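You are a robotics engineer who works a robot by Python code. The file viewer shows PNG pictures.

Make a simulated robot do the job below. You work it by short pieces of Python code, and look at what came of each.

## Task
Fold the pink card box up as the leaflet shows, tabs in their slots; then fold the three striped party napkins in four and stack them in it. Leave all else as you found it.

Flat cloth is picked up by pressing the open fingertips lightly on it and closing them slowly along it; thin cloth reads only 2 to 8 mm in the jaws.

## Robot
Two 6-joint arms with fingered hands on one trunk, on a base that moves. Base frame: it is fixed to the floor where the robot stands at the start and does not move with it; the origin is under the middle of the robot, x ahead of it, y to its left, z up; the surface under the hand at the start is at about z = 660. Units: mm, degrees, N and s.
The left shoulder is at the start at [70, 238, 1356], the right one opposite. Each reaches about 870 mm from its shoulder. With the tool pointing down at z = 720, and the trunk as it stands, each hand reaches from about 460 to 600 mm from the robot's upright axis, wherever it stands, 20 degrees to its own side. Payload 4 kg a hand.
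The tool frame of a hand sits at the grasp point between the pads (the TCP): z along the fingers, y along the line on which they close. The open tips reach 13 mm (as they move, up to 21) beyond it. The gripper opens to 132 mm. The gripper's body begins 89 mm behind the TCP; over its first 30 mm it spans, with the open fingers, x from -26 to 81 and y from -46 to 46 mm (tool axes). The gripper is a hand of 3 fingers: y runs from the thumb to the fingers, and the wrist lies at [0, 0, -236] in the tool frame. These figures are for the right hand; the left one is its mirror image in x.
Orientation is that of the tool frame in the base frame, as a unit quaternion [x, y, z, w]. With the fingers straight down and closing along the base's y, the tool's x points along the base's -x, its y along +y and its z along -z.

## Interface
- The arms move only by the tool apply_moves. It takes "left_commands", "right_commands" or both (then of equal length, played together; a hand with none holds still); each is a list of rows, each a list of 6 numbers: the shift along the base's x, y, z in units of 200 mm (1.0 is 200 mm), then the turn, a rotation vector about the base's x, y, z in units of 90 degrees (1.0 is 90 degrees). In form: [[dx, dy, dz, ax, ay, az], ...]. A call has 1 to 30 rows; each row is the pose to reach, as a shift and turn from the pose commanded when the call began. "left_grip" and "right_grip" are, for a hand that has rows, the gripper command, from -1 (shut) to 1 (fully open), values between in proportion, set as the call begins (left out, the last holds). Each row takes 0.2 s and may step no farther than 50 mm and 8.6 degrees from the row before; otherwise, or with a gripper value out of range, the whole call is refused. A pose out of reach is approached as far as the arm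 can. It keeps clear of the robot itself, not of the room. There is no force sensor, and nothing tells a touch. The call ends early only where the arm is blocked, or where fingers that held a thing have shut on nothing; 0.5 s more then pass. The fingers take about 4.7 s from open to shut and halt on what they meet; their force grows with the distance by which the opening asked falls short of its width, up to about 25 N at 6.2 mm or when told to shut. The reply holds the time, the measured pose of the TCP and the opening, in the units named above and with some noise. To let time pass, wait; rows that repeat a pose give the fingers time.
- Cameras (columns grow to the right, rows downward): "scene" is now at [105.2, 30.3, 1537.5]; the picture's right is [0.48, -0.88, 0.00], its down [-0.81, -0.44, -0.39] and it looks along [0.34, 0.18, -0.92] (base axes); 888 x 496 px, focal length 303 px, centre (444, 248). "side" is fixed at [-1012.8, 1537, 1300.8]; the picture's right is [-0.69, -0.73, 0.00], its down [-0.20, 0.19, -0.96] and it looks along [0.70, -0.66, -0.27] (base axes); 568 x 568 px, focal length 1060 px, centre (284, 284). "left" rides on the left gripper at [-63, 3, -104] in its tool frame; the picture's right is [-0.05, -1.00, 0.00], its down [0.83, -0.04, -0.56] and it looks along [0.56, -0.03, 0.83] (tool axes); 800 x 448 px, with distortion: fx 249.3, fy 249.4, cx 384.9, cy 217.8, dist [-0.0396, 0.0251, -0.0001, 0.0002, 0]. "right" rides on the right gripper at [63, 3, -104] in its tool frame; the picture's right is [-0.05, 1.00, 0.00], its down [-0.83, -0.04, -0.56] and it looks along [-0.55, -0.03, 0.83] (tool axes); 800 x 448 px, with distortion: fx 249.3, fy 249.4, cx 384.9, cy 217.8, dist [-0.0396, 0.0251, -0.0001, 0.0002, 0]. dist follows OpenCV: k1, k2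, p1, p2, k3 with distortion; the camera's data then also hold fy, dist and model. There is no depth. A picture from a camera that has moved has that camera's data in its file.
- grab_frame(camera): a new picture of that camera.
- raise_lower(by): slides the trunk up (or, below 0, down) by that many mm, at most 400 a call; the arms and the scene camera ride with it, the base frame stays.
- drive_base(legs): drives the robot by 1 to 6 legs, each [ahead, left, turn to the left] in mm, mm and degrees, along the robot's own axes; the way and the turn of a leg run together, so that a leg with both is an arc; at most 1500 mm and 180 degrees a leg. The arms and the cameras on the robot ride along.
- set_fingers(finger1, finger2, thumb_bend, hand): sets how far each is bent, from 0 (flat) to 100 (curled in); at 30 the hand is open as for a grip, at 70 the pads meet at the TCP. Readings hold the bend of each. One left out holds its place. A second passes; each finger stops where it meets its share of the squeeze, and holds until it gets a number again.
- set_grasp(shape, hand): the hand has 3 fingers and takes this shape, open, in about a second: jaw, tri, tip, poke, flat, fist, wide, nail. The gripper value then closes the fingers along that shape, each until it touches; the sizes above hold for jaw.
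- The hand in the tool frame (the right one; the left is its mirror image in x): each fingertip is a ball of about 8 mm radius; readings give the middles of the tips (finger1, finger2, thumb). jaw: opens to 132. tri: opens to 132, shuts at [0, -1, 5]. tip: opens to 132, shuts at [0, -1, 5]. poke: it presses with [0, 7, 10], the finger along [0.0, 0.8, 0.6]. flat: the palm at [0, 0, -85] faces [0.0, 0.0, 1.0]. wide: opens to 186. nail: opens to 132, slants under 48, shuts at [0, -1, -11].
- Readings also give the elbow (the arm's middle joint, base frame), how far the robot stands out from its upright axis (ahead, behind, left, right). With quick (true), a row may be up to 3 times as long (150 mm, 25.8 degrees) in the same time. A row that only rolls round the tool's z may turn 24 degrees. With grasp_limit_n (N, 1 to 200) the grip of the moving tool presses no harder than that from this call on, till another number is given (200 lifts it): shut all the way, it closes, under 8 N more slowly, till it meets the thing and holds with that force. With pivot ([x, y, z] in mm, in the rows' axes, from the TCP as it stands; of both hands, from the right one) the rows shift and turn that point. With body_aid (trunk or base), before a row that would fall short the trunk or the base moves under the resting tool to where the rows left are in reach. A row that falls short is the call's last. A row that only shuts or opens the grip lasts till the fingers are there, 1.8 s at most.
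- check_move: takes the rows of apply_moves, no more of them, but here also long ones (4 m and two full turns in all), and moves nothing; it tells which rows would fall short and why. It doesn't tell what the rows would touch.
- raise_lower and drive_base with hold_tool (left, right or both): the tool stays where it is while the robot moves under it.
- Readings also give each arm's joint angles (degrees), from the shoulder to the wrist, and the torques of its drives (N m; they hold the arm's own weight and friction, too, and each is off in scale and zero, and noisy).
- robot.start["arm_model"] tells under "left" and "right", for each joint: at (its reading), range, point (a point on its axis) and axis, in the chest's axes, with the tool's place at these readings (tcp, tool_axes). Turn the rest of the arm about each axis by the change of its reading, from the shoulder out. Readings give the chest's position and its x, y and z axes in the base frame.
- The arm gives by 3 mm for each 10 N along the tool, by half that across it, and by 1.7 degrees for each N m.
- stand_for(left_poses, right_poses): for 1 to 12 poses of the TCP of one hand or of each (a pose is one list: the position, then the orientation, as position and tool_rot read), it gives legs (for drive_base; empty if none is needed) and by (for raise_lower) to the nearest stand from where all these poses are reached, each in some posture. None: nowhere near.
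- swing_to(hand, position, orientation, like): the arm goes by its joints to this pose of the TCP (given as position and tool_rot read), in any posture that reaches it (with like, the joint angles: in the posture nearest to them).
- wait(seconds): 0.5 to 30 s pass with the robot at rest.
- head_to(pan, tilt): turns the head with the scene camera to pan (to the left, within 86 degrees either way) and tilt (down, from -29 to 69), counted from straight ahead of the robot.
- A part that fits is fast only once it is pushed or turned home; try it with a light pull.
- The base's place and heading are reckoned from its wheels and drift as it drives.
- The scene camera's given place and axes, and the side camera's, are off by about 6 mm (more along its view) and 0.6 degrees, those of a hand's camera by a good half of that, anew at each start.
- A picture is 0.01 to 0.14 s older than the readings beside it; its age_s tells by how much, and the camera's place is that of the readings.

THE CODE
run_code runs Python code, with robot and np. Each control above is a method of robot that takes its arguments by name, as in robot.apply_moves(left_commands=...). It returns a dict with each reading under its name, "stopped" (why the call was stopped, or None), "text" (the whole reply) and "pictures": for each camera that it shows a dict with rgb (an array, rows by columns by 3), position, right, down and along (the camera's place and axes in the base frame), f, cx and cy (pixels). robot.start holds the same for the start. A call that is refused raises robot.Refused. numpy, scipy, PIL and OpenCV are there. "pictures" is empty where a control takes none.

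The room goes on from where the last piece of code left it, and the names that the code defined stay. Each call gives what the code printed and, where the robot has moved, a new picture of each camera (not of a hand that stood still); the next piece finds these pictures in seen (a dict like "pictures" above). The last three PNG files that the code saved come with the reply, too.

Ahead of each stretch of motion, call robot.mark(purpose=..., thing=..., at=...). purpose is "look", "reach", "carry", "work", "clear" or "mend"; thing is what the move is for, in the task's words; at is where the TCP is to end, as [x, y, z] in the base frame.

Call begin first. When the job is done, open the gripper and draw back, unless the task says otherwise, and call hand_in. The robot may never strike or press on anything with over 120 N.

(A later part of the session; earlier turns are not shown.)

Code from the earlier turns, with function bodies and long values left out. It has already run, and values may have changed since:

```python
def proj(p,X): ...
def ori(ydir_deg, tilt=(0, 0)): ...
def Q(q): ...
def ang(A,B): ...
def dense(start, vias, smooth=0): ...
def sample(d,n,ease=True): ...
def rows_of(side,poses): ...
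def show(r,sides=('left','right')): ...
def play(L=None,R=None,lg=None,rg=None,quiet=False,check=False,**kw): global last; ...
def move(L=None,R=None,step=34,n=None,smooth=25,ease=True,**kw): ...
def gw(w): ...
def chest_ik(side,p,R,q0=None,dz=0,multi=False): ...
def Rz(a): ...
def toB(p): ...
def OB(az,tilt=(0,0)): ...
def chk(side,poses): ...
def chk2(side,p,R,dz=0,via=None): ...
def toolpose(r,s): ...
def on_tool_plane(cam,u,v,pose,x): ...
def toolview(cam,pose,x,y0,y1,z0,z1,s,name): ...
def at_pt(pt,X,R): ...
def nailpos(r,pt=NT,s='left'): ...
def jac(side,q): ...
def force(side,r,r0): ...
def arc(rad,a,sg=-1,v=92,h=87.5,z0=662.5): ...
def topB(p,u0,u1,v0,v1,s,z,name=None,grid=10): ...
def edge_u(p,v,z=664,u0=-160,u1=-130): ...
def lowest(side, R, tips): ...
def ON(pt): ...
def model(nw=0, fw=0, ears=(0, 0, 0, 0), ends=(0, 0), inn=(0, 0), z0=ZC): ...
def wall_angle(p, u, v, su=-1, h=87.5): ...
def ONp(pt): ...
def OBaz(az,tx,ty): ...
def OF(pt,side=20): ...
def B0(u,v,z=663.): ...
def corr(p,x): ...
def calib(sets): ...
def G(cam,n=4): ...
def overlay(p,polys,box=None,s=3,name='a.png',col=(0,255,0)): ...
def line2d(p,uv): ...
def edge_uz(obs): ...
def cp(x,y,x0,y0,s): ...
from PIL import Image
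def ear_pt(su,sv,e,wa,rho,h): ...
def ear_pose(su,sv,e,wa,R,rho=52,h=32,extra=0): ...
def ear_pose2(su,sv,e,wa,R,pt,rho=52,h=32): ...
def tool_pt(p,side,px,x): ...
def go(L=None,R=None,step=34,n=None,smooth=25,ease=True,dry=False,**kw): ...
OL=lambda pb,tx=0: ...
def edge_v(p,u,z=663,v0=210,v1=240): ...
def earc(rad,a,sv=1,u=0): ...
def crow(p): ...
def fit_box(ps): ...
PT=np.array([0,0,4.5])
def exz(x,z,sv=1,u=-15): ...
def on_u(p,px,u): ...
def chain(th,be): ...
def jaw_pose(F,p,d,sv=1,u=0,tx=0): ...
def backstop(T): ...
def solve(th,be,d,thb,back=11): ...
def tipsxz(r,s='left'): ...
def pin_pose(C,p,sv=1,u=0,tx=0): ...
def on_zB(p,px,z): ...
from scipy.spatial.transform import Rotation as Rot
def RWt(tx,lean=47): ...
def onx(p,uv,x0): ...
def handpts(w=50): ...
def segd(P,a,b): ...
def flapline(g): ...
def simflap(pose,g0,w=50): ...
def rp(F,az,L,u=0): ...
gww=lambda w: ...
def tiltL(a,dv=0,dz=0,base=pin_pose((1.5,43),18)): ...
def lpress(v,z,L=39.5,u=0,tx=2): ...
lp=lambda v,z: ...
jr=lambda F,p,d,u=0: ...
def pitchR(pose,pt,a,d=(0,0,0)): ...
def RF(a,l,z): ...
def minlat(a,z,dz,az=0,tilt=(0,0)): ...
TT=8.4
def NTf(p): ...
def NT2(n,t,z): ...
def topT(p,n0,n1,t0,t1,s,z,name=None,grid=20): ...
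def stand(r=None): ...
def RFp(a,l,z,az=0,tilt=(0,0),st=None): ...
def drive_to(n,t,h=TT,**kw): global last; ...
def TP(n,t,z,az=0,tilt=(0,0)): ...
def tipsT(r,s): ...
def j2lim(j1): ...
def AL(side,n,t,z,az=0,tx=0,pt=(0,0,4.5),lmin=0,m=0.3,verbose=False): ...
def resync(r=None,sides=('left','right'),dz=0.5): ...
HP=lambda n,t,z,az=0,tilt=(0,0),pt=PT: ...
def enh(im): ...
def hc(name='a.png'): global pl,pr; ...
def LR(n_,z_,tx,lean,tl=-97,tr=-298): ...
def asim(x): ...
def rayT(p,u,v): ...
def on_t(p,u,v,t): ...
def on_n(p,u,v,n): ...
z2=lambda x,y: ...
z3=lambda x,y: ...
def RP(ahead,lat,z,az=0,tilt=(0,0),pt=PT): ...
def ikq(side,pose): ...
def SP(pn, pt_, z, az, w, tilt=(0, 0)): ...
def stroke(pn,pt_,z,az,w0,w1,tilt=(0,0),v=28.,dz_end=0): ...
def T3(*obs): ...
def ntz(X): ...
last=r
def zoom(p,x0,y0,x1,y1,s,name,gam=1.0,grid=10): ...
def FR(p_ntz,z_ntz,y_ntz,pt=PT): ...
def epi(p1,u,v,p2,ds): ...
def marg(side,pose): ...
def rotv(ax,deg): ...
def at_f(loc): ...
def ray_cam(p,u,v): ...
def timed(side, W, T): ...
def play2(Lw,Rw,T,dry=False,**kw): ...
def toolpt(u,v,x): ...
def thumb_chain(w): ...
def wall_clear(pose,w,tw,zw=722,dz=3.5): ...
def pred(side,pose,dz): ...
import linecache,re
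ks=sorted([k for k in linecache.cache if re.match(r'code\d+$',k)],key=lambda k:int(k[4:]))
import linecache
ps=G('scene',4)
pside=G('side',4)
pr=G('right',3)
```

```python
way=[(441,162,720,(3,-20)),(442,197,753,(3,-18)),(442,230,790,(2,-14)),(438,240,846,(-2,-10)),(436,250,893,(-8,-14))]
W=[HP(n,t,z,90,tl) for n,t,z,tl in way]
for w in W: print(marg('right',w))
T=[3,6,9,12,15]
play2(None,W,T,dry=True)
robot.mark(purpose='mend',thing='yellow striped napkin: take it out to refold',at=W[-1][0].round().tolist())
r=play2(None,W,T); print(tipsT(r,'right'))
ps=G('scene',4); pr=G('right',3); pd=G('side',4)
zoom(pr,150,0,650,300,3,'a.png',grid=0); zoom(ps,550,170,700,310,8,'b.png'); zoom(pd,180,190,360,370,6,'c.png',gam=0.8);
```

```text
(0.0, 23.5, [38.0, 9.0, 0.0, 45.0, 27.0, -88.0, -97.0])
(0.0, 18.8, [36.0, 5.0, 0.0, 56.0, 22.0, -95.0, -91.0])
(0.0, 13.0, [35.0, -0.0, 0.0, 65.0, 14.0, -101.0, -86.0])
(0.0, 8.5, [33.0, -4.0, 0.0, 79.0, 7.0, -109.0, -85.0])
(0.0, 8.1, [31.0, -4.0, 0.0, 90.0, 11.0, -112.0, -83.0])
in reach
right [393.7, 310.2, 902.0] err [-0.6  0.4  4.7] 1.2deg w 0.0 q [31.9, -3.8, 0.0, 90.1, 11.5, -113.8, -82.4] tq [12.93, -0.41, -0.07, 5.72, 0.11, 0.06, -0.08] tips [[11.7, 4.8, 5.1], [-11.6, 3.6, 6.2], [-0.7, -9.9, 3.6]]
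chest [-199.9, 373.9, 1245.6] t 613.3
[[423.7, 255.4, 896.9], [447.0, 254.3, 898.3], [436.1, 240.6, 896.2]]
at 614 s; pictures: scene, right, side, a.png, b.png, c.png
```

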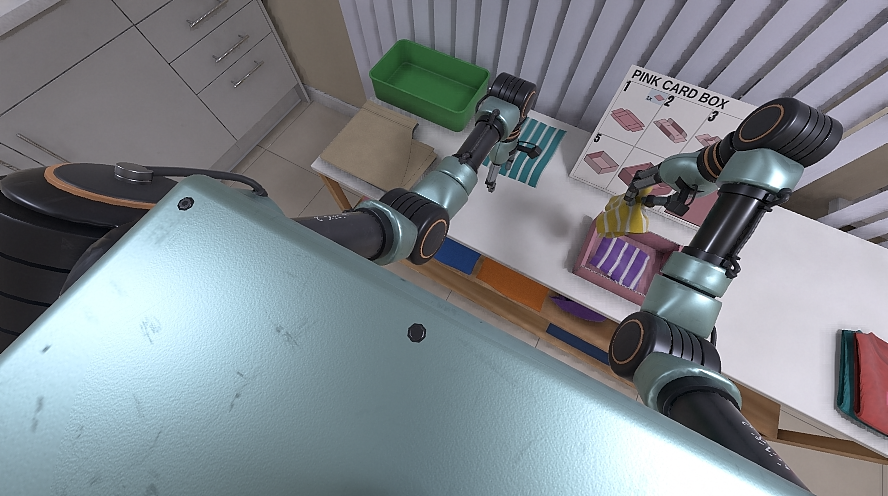

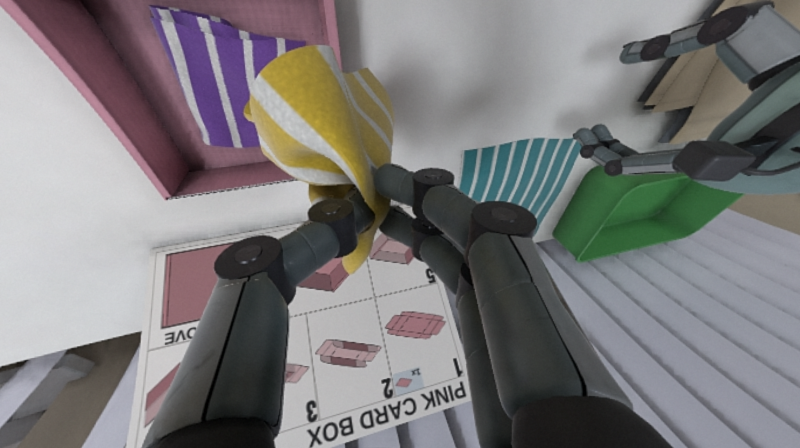

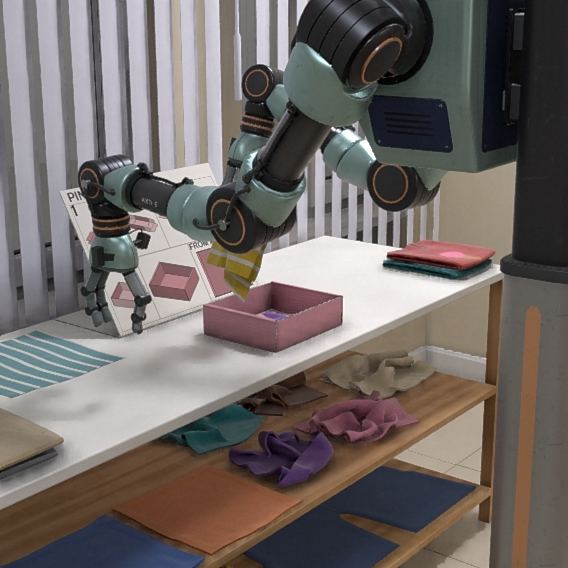

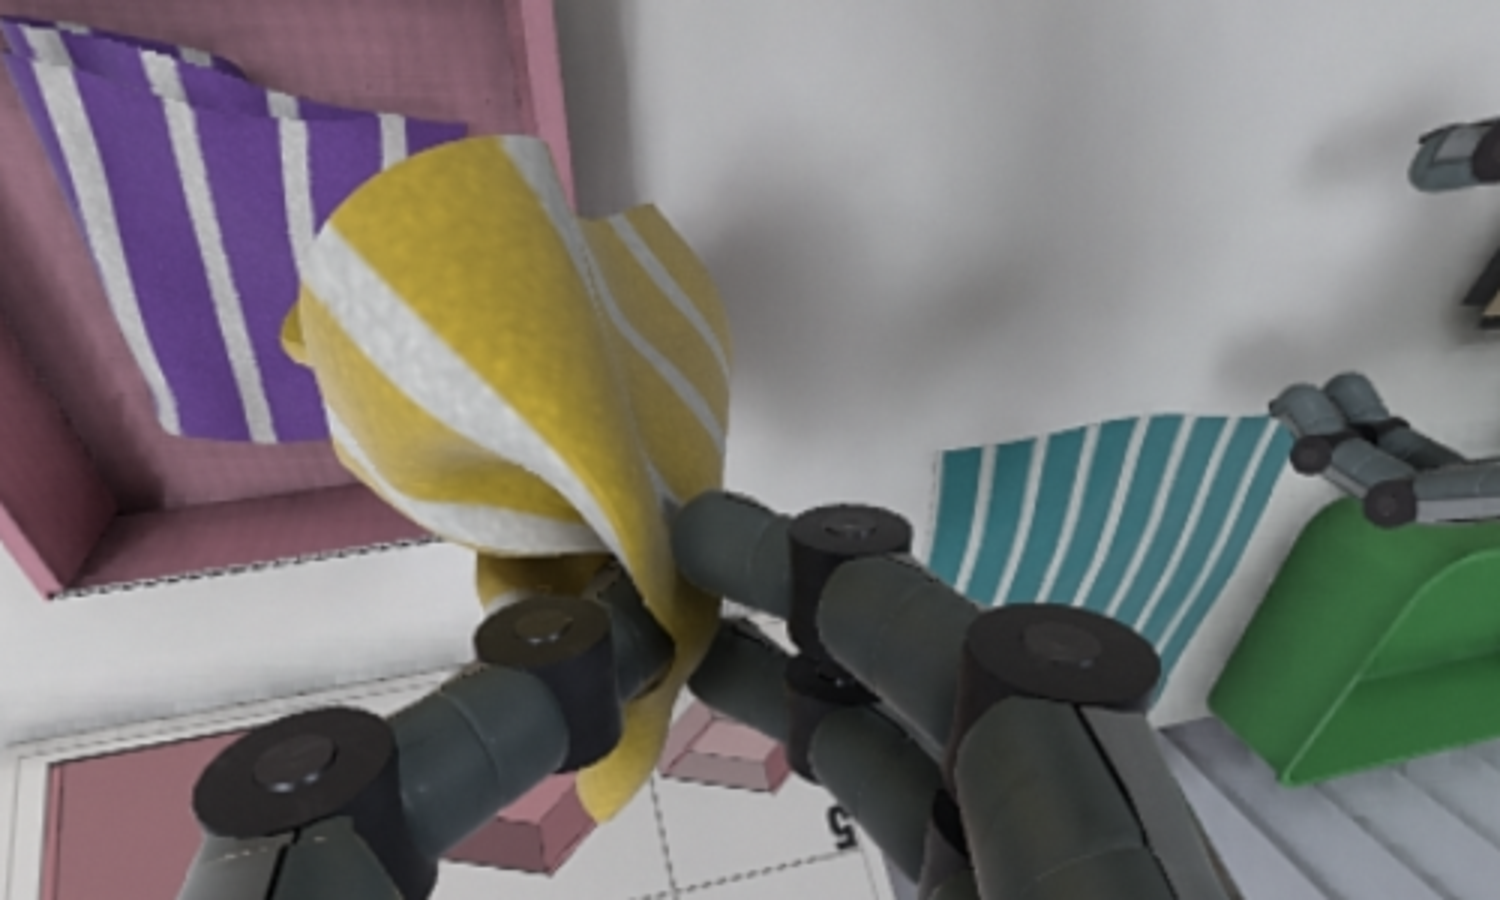

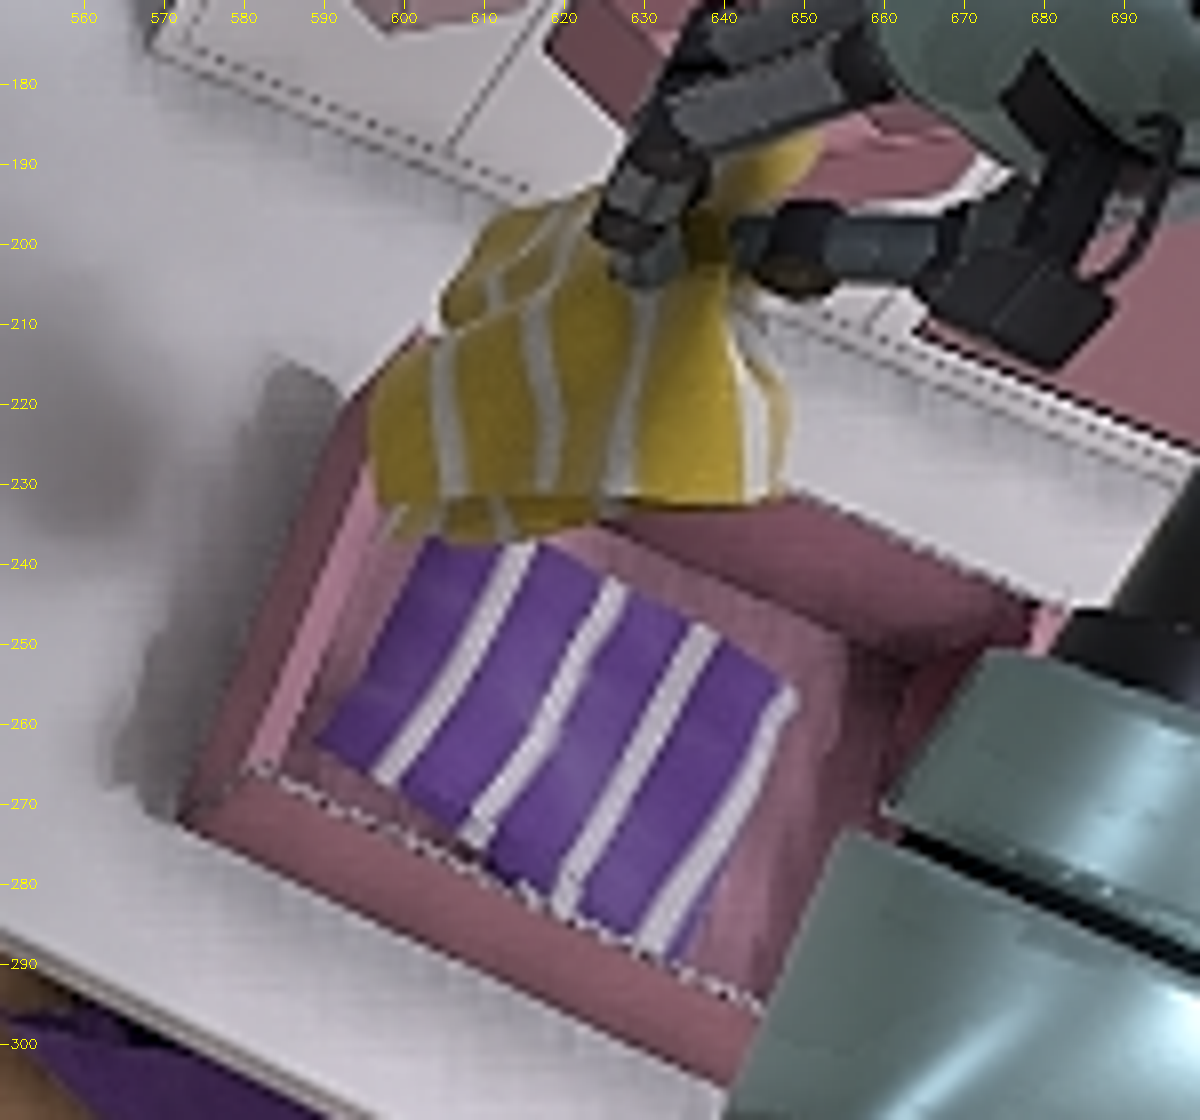

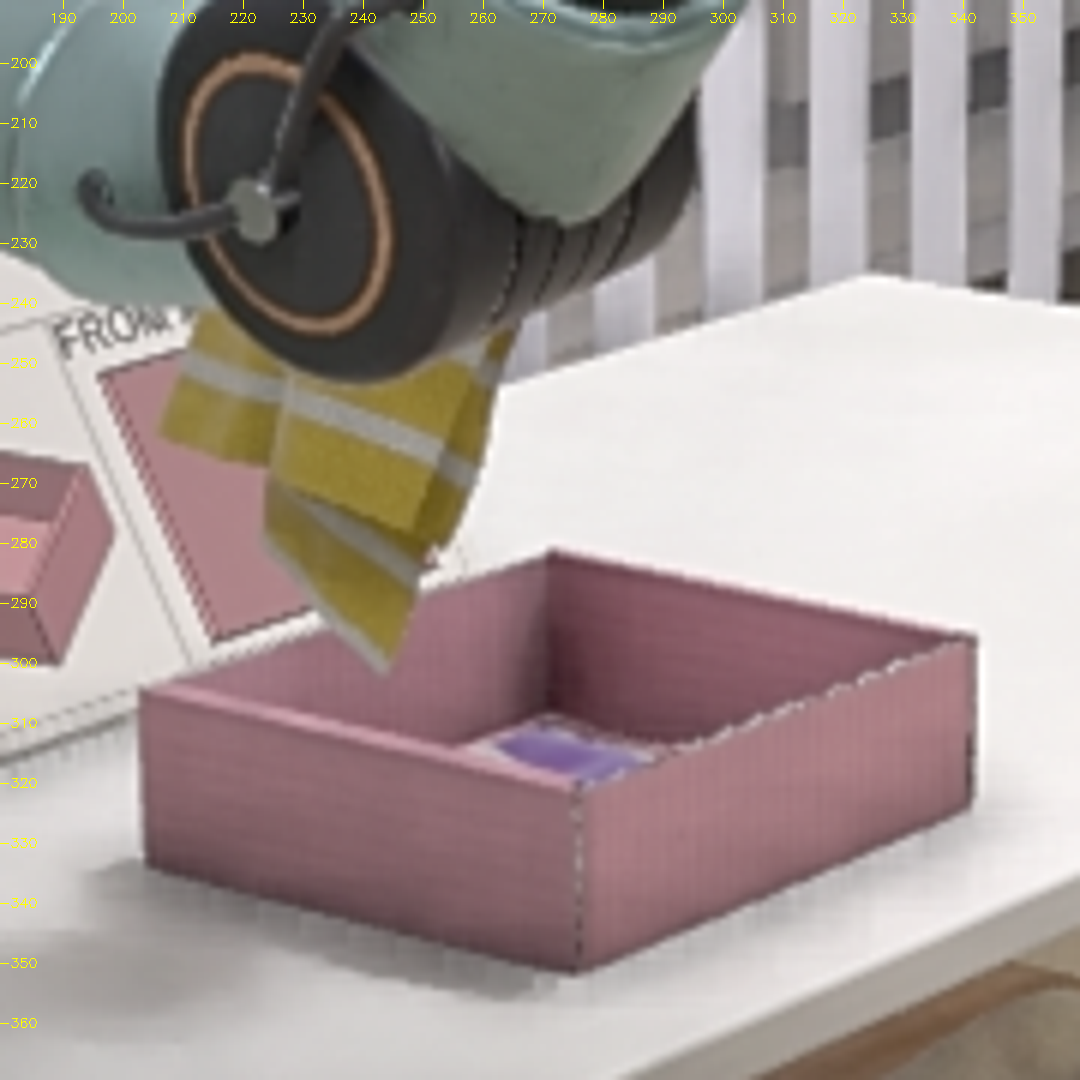

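```python
Rw=[HP(425,300,925,50,(-10,-26)),HP(415,352,950,0,(-9,-38))]
Lw=[HP(420,530,790,0,(0,40)),HP(398,462,822,0,(0,78))]
for a,b in zip(Lw,Rw): print(marg('left',a),marg('right',b))
go(Lw,Rw,n=16,smooth=25,dry=True)
robot.mark(purpose='mend',thing='yellow striped napkin: take its loose corner with the left hand',at=Lw[-1][0].round().tolist())
r=go(Lw,Rw,n=16,smooth=25,lg=gw(34),grasp_limit_n=10)
print(tipsT(r,'left'),tipsT(r,'right'))
pc=G('scene',6); pl=G('left',6); pd=G('side',4)
zoom(pl,250,20,550,260,5,'a.png',0.8,20); zoom(pc,500,130,660,270,8,'b.png',0.8); zoom(pd,90,190,260,350,6,'c.png',gam=0.8);
```

```text
(0.0, 16.6, [29.0, 5.0, 0.0, 65.0, 45.0, -95.0, 0.0]) (0.0, 6.6, [29.0, -5.0, 0.0, 96.0, 23.0, -112.0, -36.0])
(0.0, 17.1, [29.0, 6.0, 0.0, 46.0, 82.0, -91.0, -16.0]) (0.0, 4.5, [28.0, -7.0, 0.0, 97.0, 33.0, -109.0, 19.0])
in reach, 16 rows
left [325.9, 520.4, 822.2] err [ 0.3  0.9 -0.7] 1.4deg w 34.3 q [27.7, 5.6, 0.0, 48.3, 82.7, -90.7, -13.7] tq [15.37, 0.98, 0.5, 4.03, 0.68, -0.19, -0.04] tips [[-11.1, 24.7, 4.5], [12.2, 24.6, 5.0], [-0.2, -25.9, 4.6]]
right [359.1, 407.6, 957.6] err [0.2 1.6 4.1] 1.0deg w 0.0 q [28.3, -6.3, 0.0, 97.6, 34.7, -109.2, 19.6] tq [11.56, -2.25, 0.06, 5.87, 0.43, 0.44, -0.03] tips [[11.7, 4.8, 5.1], [-11.6, 3.6, 6.2], [-0.7, -9.9, 3.6]]
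chest [-199.9, 374.5, 1245.6] t 617.6
[[423.4, 461.0, 831.8], [422.9, 465.3, 808.9], [372.6, 462.2, 821.8]] [[419.6, 362.8, 961.7], [419.9, 345.4, 946.1], [405.6, 353.0, 952.9]]
at 618 s; pictures: scene, right, left, side, a.png, b.png, c.png
```

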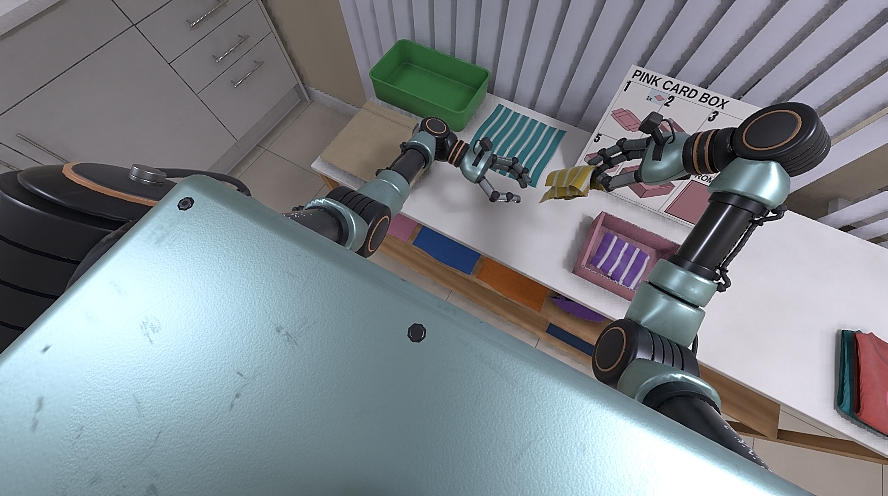

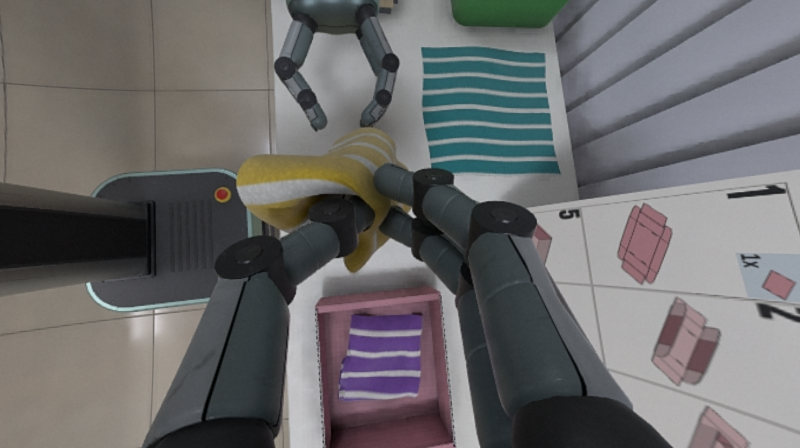

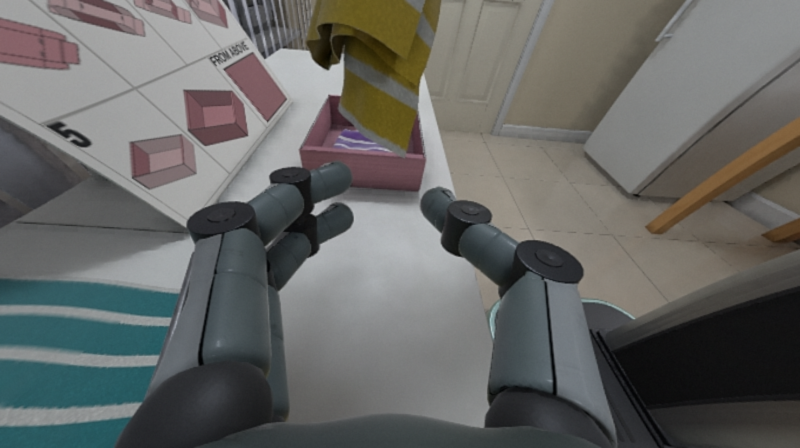

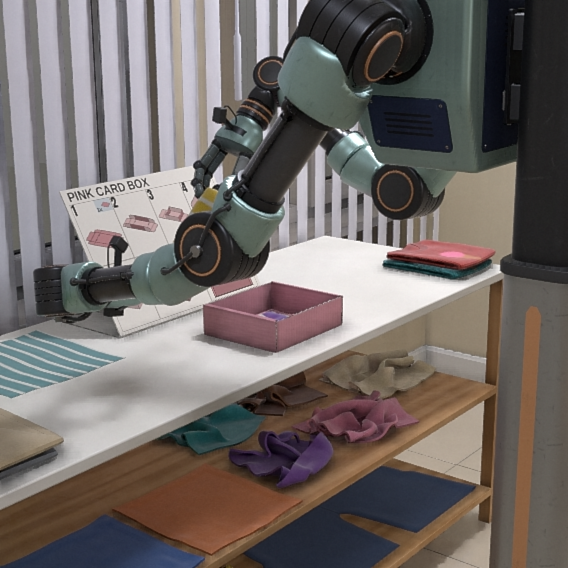

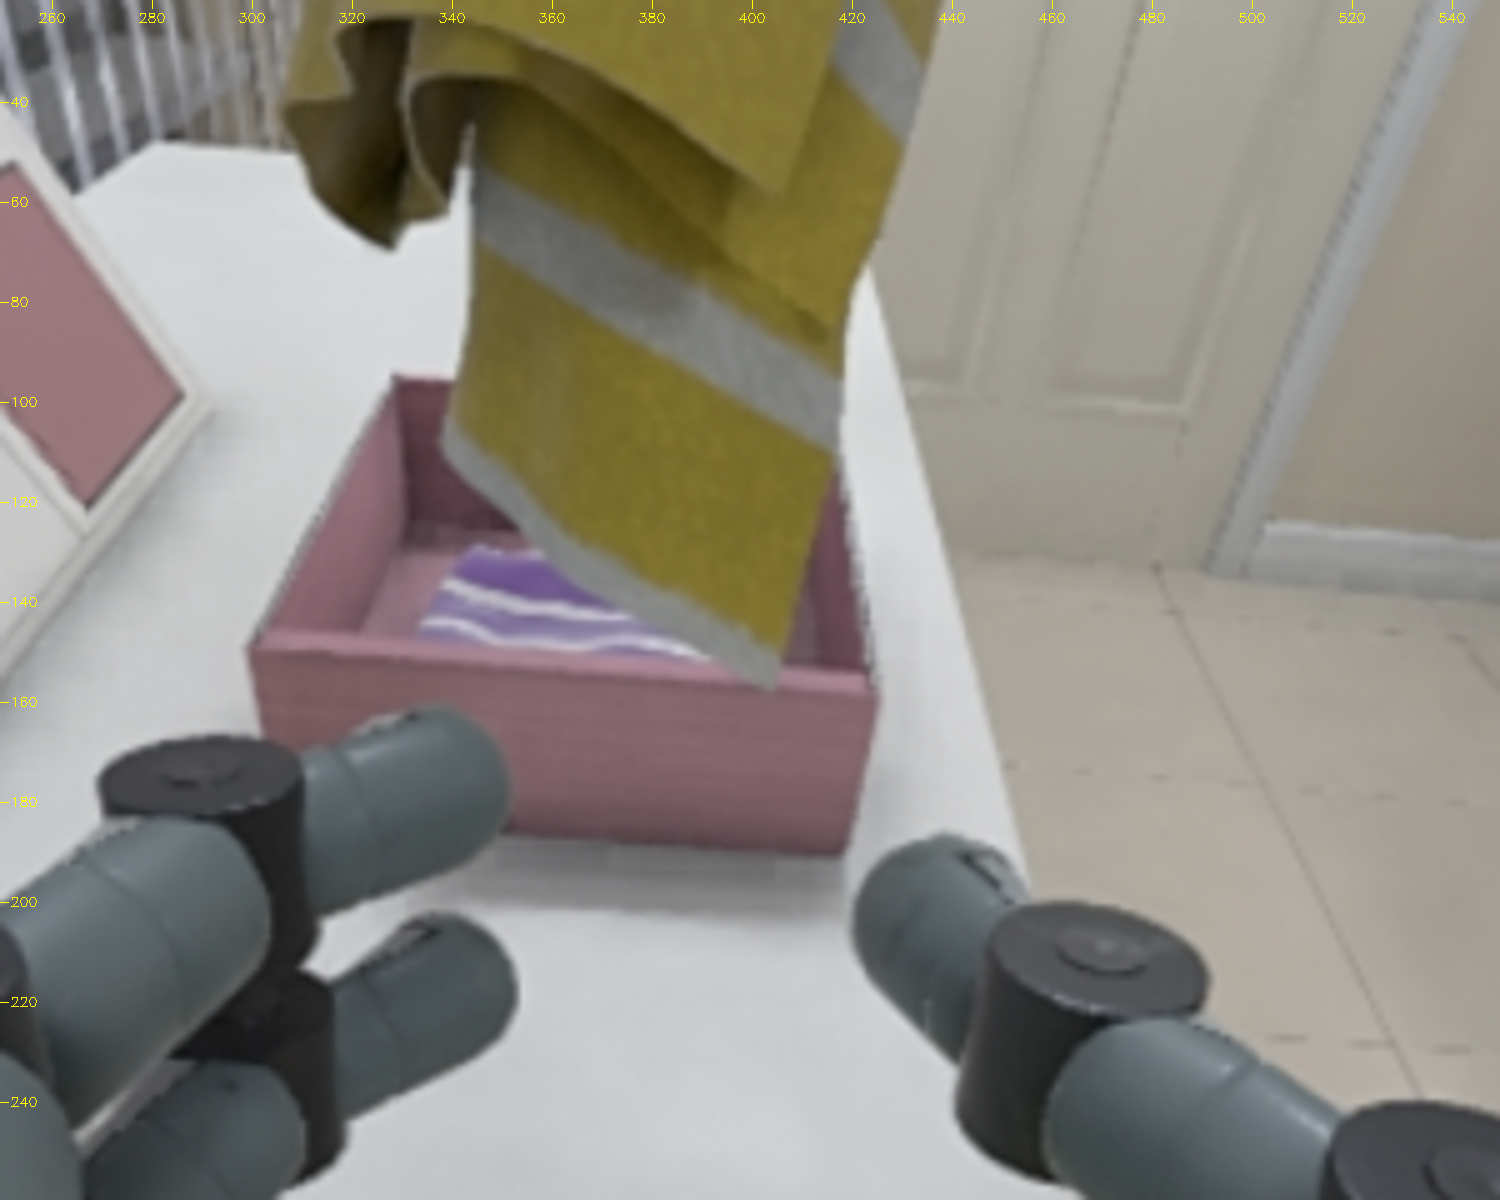

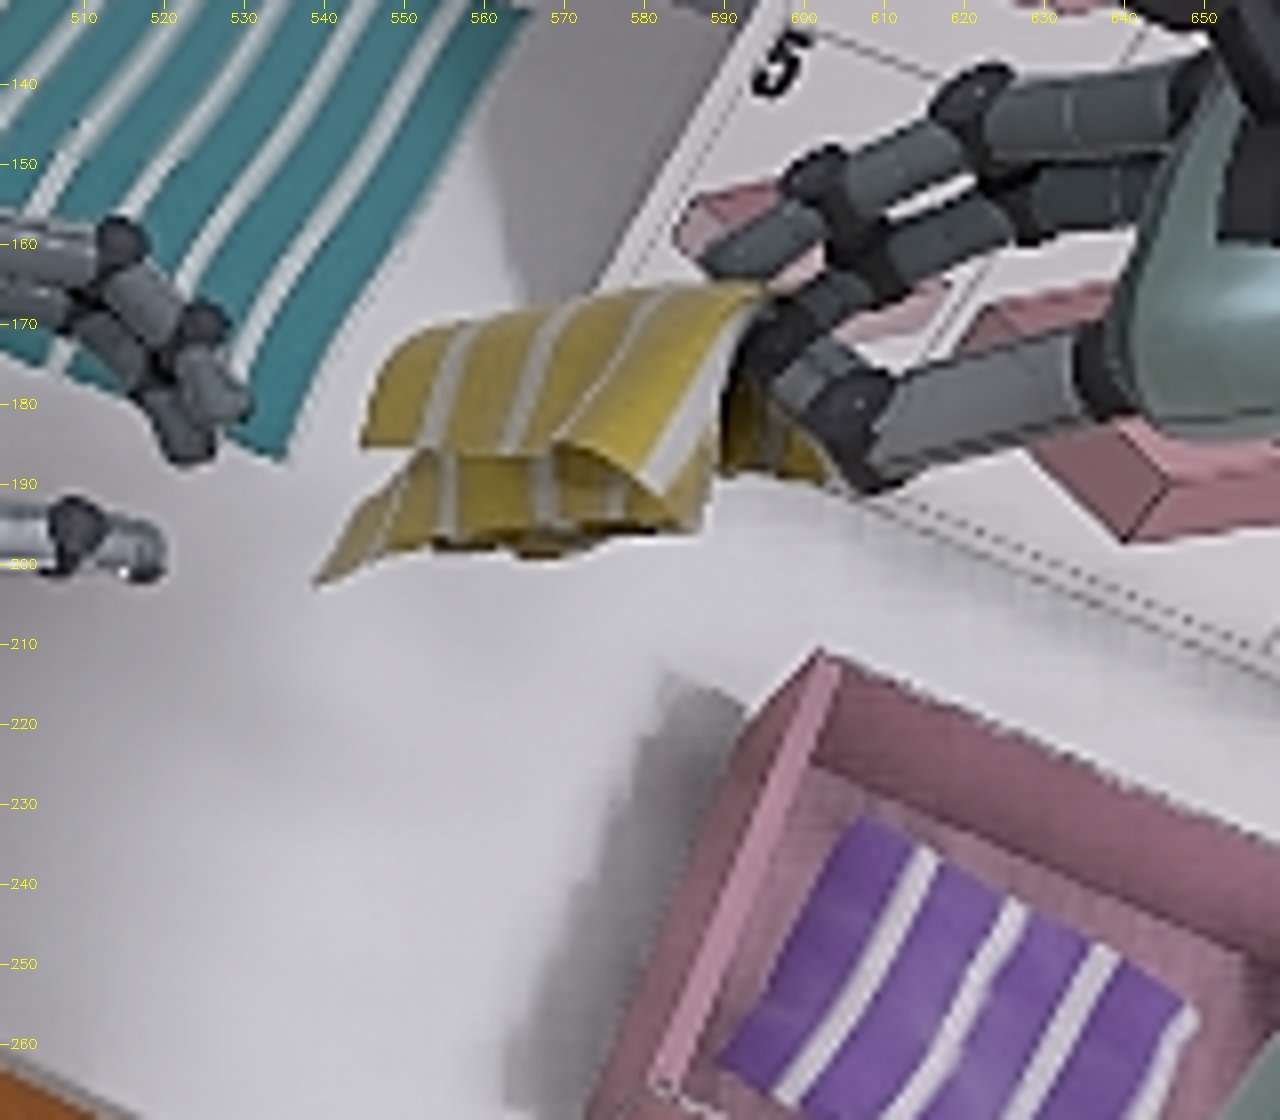

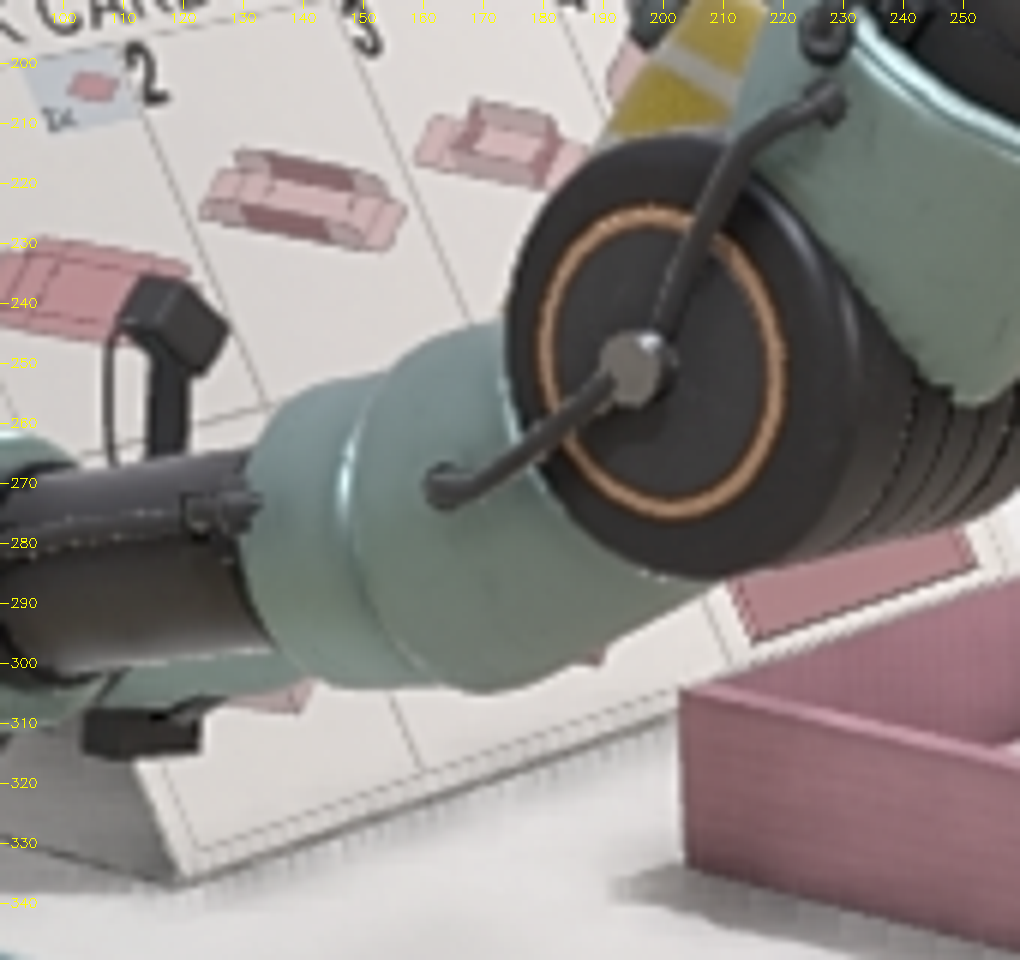

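```python
zoom(pc,525,170,595,215,18,'a.png',0.7,5)
for nm,obs in [('C',[(pl,404,157),(pc,538.3,202.8)]),('stripe1 R',[(pl,417,103),(pc,555,197)]),('bottom far',[(pl,338,109),(pc,552,187)])]:
    X,e=T3(*obs); print(nm,ntz(X),np.round(e,1).tolist())
def epi2(p1,u,v,p2,ts):
    o,d=rayT(p1,u,v); out=[]
    for t in ts:
        X=o+d*(t-o[1])/d[1]; out.append((X.round().tolist(),np.round(proj(p2,NT2(*X)),1).tolist()))
    return out
for uv in [(404,157),(417,103),(338,109),(362,137),(345,62)]:
    print(uv,epi2(pl,*uv,pc,[420,405,390,375,360]))
```

```text
C [388.3 417.4 820.4] [[-0.8, -0.9], [-0.3, 0.2]]
stripe1 R [388.8 394.  851.3] [[-9.6, -11.2], [-3.0, 3.0]]
bottom far [429.3 405.9 841.9] [[1.0, 0.9], [0.2, -0.3]]
(404, 157) [([388.0, 420.0, 821.0], [537.0, 202.4]), ([386.0, 405.0, 812.0], [541.7, 207.7]), ([385.0, 390.0, 803.0], [546.2, 212.8]), ([384.0, 375.0, 794.0], [550.7, 217.9]), ([382.0, 360.0, 784.0], [555.1, 223.0])]
(417, 103) [([385.0, 420.0, 854.0], [540.7, 195.6]), ([383.0, 405.0, 849.0], [546.0, 200.4]), ([381.0, 390.0, 843.0], [551.2, 205.2]), ([380.0, 375.0, 837.0], [556.4, 209.9]), ([378.0, 360.0, 832.0], [561.6, 214.6])]
(338, 109) [([427.0, 420.0, 848.0], [546.9, 183.4]), ([430.0, 405.0, 842.0], [552.6, 186.8]), ([433.0, 390.0, 835.0], [558.3, 190.1]), ([436.0, 375.0, 829.0], [563.9, 193.4]), ([438.0, 360.0, 823.0], [569.4, 196.6])]
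(362, 137) [([414.0, 420.0, 833.0], [542.7, 191.4]), ([415.0, 405.0, 825.0], [547.9, 195.5]), ([417.0, 390.0, 817.0], [553.1, 199.6]), ([418.0, 375.0, 809.0], [558.2, 203.6]), ([420.0, 360.0, 801.0], [563.2, 207.5])]
(345, 62) [([422.0, 420.0, 870.0], [549.3, 179.1]), ([424.0, 405.0, 867.0], [555.5, 182.1]), ([427.0, 390.0, 863.0], [561.6, 185.1]), ([429.0, 375.0, 859.0], [567.8, 188.1]), ([431.0, 360.0, 855.0], [573.9, 191.0])]
at 618 s; pictures: a.png
```

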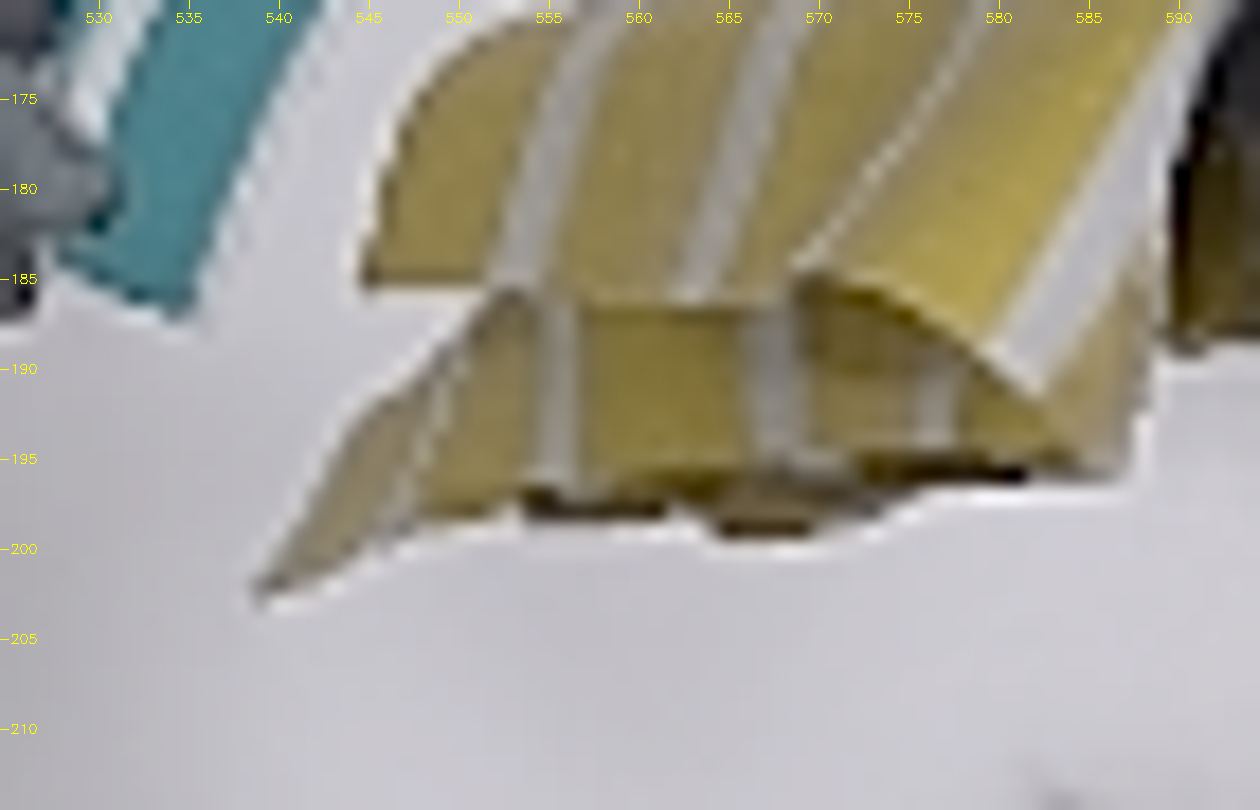

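```python
print(robot.start['arm_model']['right']['range'])
C=np.array([388.3,417.4,820.4]); e1=np.array([0.91,-0.05,0.42]); e2=np.array([-0.135,-0.23,0.96])
pin=np.array([415,352,950.]); RR=ori(0,(-9,-38))
for rho in (-30,-45,-60,-75,-90):
  for sh in ((0,0,0),(0,30,30)):
    M=Rz(rho); p2=pin+sh
    Rp=at_pt(PT,NT2(*p2),Rz(TT+rho)@RR)
    Cn=p2+M@(C-pin); a=M@e1; b=M@e2; nrm=np.cross(a,b); nrm/=np.linalg.norm(nrm)
    g=Cn+18*a+18*b
    zt=a-0.38*b; zt/=np.linalg.norm(zt)
    y=-nrm
    print(rho,sh,'R',marg('right',Rp),'L',g.round(),zt.round(2),y.round(2),marg('left',FR(g,zt,y)),marg('left',FR(g-45*zt,zt,y))[:2])
```

```text
[[-66.0, 170.0], [-23.0, 147.0], [0.0, 0.0], [2.0, 144.0], [-164.0, 164.0], [-115.0, 115.0], [-172.0, 172.0]]
-30 (0, 0, 0) R (0.0, -9.6, [17.0, -19.0, 0.0, 112.0, 8.0, -101.0, 36.0]) L [434. 411. 845.] [ 0.88 -0.47  0.06] [0.44 0.87 0.23] (0.0, -8.1, [-5.0, -17.0, 0.0, 80.0, 105.0, -31.0, -49.0]) (0.0, -6.5)
-30 (0, 30, 30) R (11.6, -13.1, [21.0, -23.0, 0.0, 111.0, 5.0, -104.0, 36.0]) L [434. 441. 875.] [ 0.88 -0.47  0.06] [0.44 0.87 0.23] (0.0, -5.4, [-7.0, -14.0, 0.0, 89.0, 96.0, -30.0, -35.0]) (0.0, -3.1)
-45 (0, 0, 0) R (18.4, -14.0, [15.0, -23.0, 0.0, 114.0, -1.0, -96.0, 44.0]) L [449. 404. 845.] [ 0.73 -0.68  0.06] [0.65 0.72 0.23] (0.0, -0.7, [4.0, -10.0, 0.0, 73.0, 100.0, -44.0, -36.0]) (0.0, 2.8)
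-45 (0, 30, 30) R (41.9, -13.4, [20.0, -23.0, 0.0, 113.0, 1.0, -100.0, 46.0]) L [449. 434. 875.] [ 0.73 -0.68  0.06] [0.65 0.72 0.23] (0.0, 2.6, [2.0, -6.0, 0.0, 81.0, 96.0, -44.0, -27.0]) (0.0, 6.8)
-60 (0, 0, 0) R (49.4, -14.0, [14.0, -23.0, 0.0, 114.0, -6.0, -93.0, 55.0]) L [461. 393. 845.] [ 0.53 -0.84  0.06] [0.82 0.53 0.23] (0.0, 4.0, [16.0, -5.0, 0.0, 58.0, 99.0, -58.0, -34.0]) (0.0, 8.1)
-60 (0, 30, 30) R (73.0, -13.4, [20.0, -23.0, 0.0, 113.0, -4.0, -98.0, 57.0]) L [461. 423. 875.] [ 0.53 -0.84  0.06] [0.82 0.53 0.23] (0.0, 7.1, [14.0, -2.0, 0.0, 67.0, 98.0, -59.0, -26.0]) (0.0, 11.9)
-75 (0, 0, 0) R (79.9, -13.9, [15.0, -23.0, 0.0, 113.0, -12.0, -91.0, 67.0]) L [470. 380. 845.] [ 0.3  -0.95  0.06] [0.93 0.3  0.23] (0.0, 10.7, [36.0, -3.0, 0.0, 27.0, 100.0, -74.0, -43.0]) (0.0, 12.9)
-75 (0, 30, 30) R (103.5, -13.1, [21.0, -23.0, 0.0, 111.0, -10.0, -97.0, 69.0]) L [470. 410. 875.] [ 0.3  -0.95  0.06] [0.93 0.3  0.23] (0.0, 11.3, [30.0, -0.0, 0.0, 44.0, 98.0, -75.0, -32.0]) (0.0, 14.9)
-90 (0, 0, 0) R (107.8, -13.5, [19.0, -23.0, 0.0, 108.0, -19.0, -92.0, 81.0]) L [475. 365. 845.] [ 0.04 -1.    0.06] [0.97 0.05 0.23] (36.4, 13.2, [47.0, -3.0, 0.0, 11.0, 93.0, -83.0, -45.0]) (36.0, 17.1)
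-90 (0, 30, 30) R (131.2, -12.4, [25.0, -23.0, 0.0, 106.0, -18.0, -98.0, 82.0]) L [475. 395. 875.] [ 0.04 -1.    0.06] [0.97 0.05 0.23] (21.8, 15.9, [50.0, -1.0, 0.0, 11.0, 93.0, -87.0, -43.0]) (23.0, 19.8)
at 618 s; pictures: none, as the robot has not moved
```

```python
for rho in (-35,-50):
  for tl in ((-12,-38),(-18,-38),(-24,-36)):
    for p2 in ((415,335,950),(450,335,940),(450,310,940)):
      Rp=HP(*p2,rho,tl)
      dR=Rot.from_matrix(Rz(-rho)@ori(rho,tl)@RR.T).as_rotvec(degrees=True)
      print(rho,tl,p2,marg('right',Rp),dR.round())
for g in ((450,400,845),(480,385,835),(450,380,845)):
  for d in (-45,-55,-65):
    zt=Rz(d)@np.array([1,0,-0.1]); y=Rz(d)@np.array([0,1,0.2])
    print(g,d,marg('left',FR(g,zt,y)))
```

```text
-35 (-12, -38) (415, 335, 950) (0.0, 6.9, [26.0, -4.0, 0.0, 100.0, 35.0, -107.0, 54.0]) [ 0. 19.  7.]
-35 (-12, -38) (450, 335, 940) (0.0, 8.9, [31.0, -3.0, 0.0, 90.0, 35.0, -103.0, 51.0]) [ 0. 19.  7.]
-35 (-12, -38) (450, 310, 940) (0.0, 13.0, [31.0, 1.0, 0.0, 90.0, 39.0, -103.0, 51.0]) [ 0. 19.  7.]
-35 (-18, -38) (415, 335, 950) (0.0, 5.3, [22.0, -5.0, 0.0, 105.0, 33.0, -103.0, 52.0]) [ 3. 15.  5.]
-35 (-18, -38) (450, 335, 940) (0.0, 7.1, [27.0, -4.0, 0.0, 96.0, 34.0, -99.0, 49.0]) [ 3. 15.  5.]
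-35 (-18, -38) (450, 310, 940) (0.0, 11.6, [27.0, 1.0, 0.0, 96.0, 38.0, -99.0, 50.0]) [ 3. 15.  5.]
-35 (-24, -36) (415, 335, 950) (0.0, 2.2, [19.0, -7.0, 0.0, 110.0, 28.0, -100.0, 48.0]) [5. 9. 4.]
-35 (-24, -36) (450, 335, 940) (0.0, 4.1, [23.0, -6.0, 0.0, 101.0, 29.0, -95.0, 47.0]) [5. 9. 4.]
-35 (-24, -36) (450, 310, 940) (0.0, 9.0, [23.0, -1.0, 0.0, 101.0, 33.0, -95.0, 48.0]) [5. 9. 4.]
-50 (-12, -38) (415, 335, 950) (0.0, 6.9, [26.0, -4.0, 0.0, 100.0, 35.0, -107.0, 69.0]) [-4. 28.  9.]
-50 (-12, -38) (450, 335, 940) (0.0, 8.9, [31.0, -3.0, 0.0, 90.0, 35.0, -103.0, 66.0]) [-4. 28.  9.]
-50 (-12, -38) (450, 310, 940) (0.0, 13.0, [31.0, 1.0, 0.0, 90.0, 39.0, -103.0, 66.0]) [-4. 28.  9.]
-50 (-18, -38) (415, 335, 950) (0.0, 5.2, [22.0, -5.0, 0.0, 105.0, 33.0, -103.0, 67.0]) [ 0. 25.  9.]
-50 (-18, -38) (450, 335, 940) (0.0, 7.1, [27.0, -4.0, 0.0, 96.0, 34.0, -99.0, 64.0]) [ 0. 25.  9.]
-50 (-18, -38) (450, 310, 940) (0.0, 11.6, [27.0, 1.0, 0.0, 96.0, 38.0, -99.0, 65.0]) [ 0. 25.  9.]
-50 (-24, -36) (415, 335, 950) (0.0, 2.2, [19.0, -7.0, 0.0, 110.0, 28.0, -100.0, 63.0]) [ 4. 19.  7.]
-50 (-24, -36) (450, 335, 940) (0.0, 4.1, [23.0, -6.0, 0.0, 101.0, 29.0, -95.0, 62.0]) [ 4. 19.  7.]
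-50 (-24, -36) (450, 310, 940) (0.0, 9.0, [23.0, -1.0, 0.0, 101.0, 33.0, -95.0, 63.0]) [ 4. 19.  7.]
(450, 400, 845) -45 (0.0, -1.3, [3.0, -10.0, 0.0, 80.0, 78.0, -44.0, -14.0])
(450, 400, 845) -55 (0.0, 3.0, [9.0, -6.0, 0.0, 74.0, 82.0, -54.0, -16.0])
(450, 400, 845) -65 (0.0, 6.2, [17.0, -3.0, 0.0, 64.0, 85.0, -64.0, -19.0])
(480, 385, 835) -45 (0.0, -2.1, [10.0, -11.0, 0.0, 70.0, 81.0, -42.0, -19.0])
(480, 385, 835) -55 (0.0, 2.0, [16.0, -7.0, 0.0, 63.0, 84.0, -52.0, -21.0])
(480, 385, 835) -65 (0.0, 6.0, [24.0, -4.0, 0.0, 51.0, 87.0, -62.0, -25.0])
(450, 380, 845) -45 (0.0, -4.1, [4.0, -13.0, 0.0, 79.0, 76.0, -43.0, -15.0])
(450, 380, 845) -55 (0.0, 0.4, [10.0, -9.0, 0.0, 73.0, 80.0, -53.0, -16.0])
(450, 380, 845) -65 (0.0, 3.9, [17.0, -5.0, 0.0, 64.0, 83.0, -63.0, -19.0])
at 618 s; pictures: none, as the robot has not moved
```

```python
d=-62; zt=Rz(d)@np.array([1,0,-0.1]); yL=Rz(d)@np.array([0,1,0.15])
Lw=[FR((420,462,843),zt,yL)]; Rw=[HP(415,340,950,-42,(-21,-36))]
print(marg('left',Lw[0]),marg('right',Rw[0]))
robot.mark(purpose='mend',thing='yellow striped napkin: take its loose corner with the left hand',at=Lw[-1][0].round().tolist())
r=go(Lw,Rw,n=8)
print(tipsT(r,'left'),tipsT(r,'right'))
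pc=G('scene',6); pl=G('left',6)
zoom(pl,280,20,500,240,6,'a.png',0.8,20); zoom(pc,505,150,605,220,13,'b.png',0.7,5);
```

```text
(0.0, 13.2, [9.0, 4.0, 0.0, 75.0, 91.0, -63.0, -13.0]) (0.0, 1.9, [21.0, -8.0, 0.0, 107.0, 28.0, -102.0, 56.0])
left [345.2, 522.1, 843.4] err [-0.1  0.1 -0. ] 1.2deg w 34.3 q [7.9, 3.9, 0.0, 75.4, 91.2, -62.8, -12.4] tq [11.68, 0.4, 0.45, 4.05, 0.55, -0.07, -0.01] tips [[-11.1, 24.7, 4.5], [12.2, 24.6, 5.0], [-0.2, -25.9, 4.6]]
right [359.6, 395.5, 957.8] err [-0.2  1.3  4.4] 0.9deg w 0.0 q [20.5, -7.6, 0.0, 108.4, 28.4, -102.1, 56.7] tq [10.38, -2.45, -0.12, 5.39, 0.45, 0.47, -0.03] tips [[11.7, 4.8, 5.1], [-11.6, 3.6, 6.2], [-0.7, -9.9, 3.6]]
chest [-200.7, 374.3, 1245.6] t 621.0
[[440.8, 472.0, 857.1], [442.6, 474.9, 834.1], [397.2, 450.0, 839.8]] [[425.3, 344.8, 961.1], [412.2, 334.0, 945.1], [406.8, 346.6, 956.0]]
at 622 s; pictures: scene, right, left, side, a.png, b.png
```

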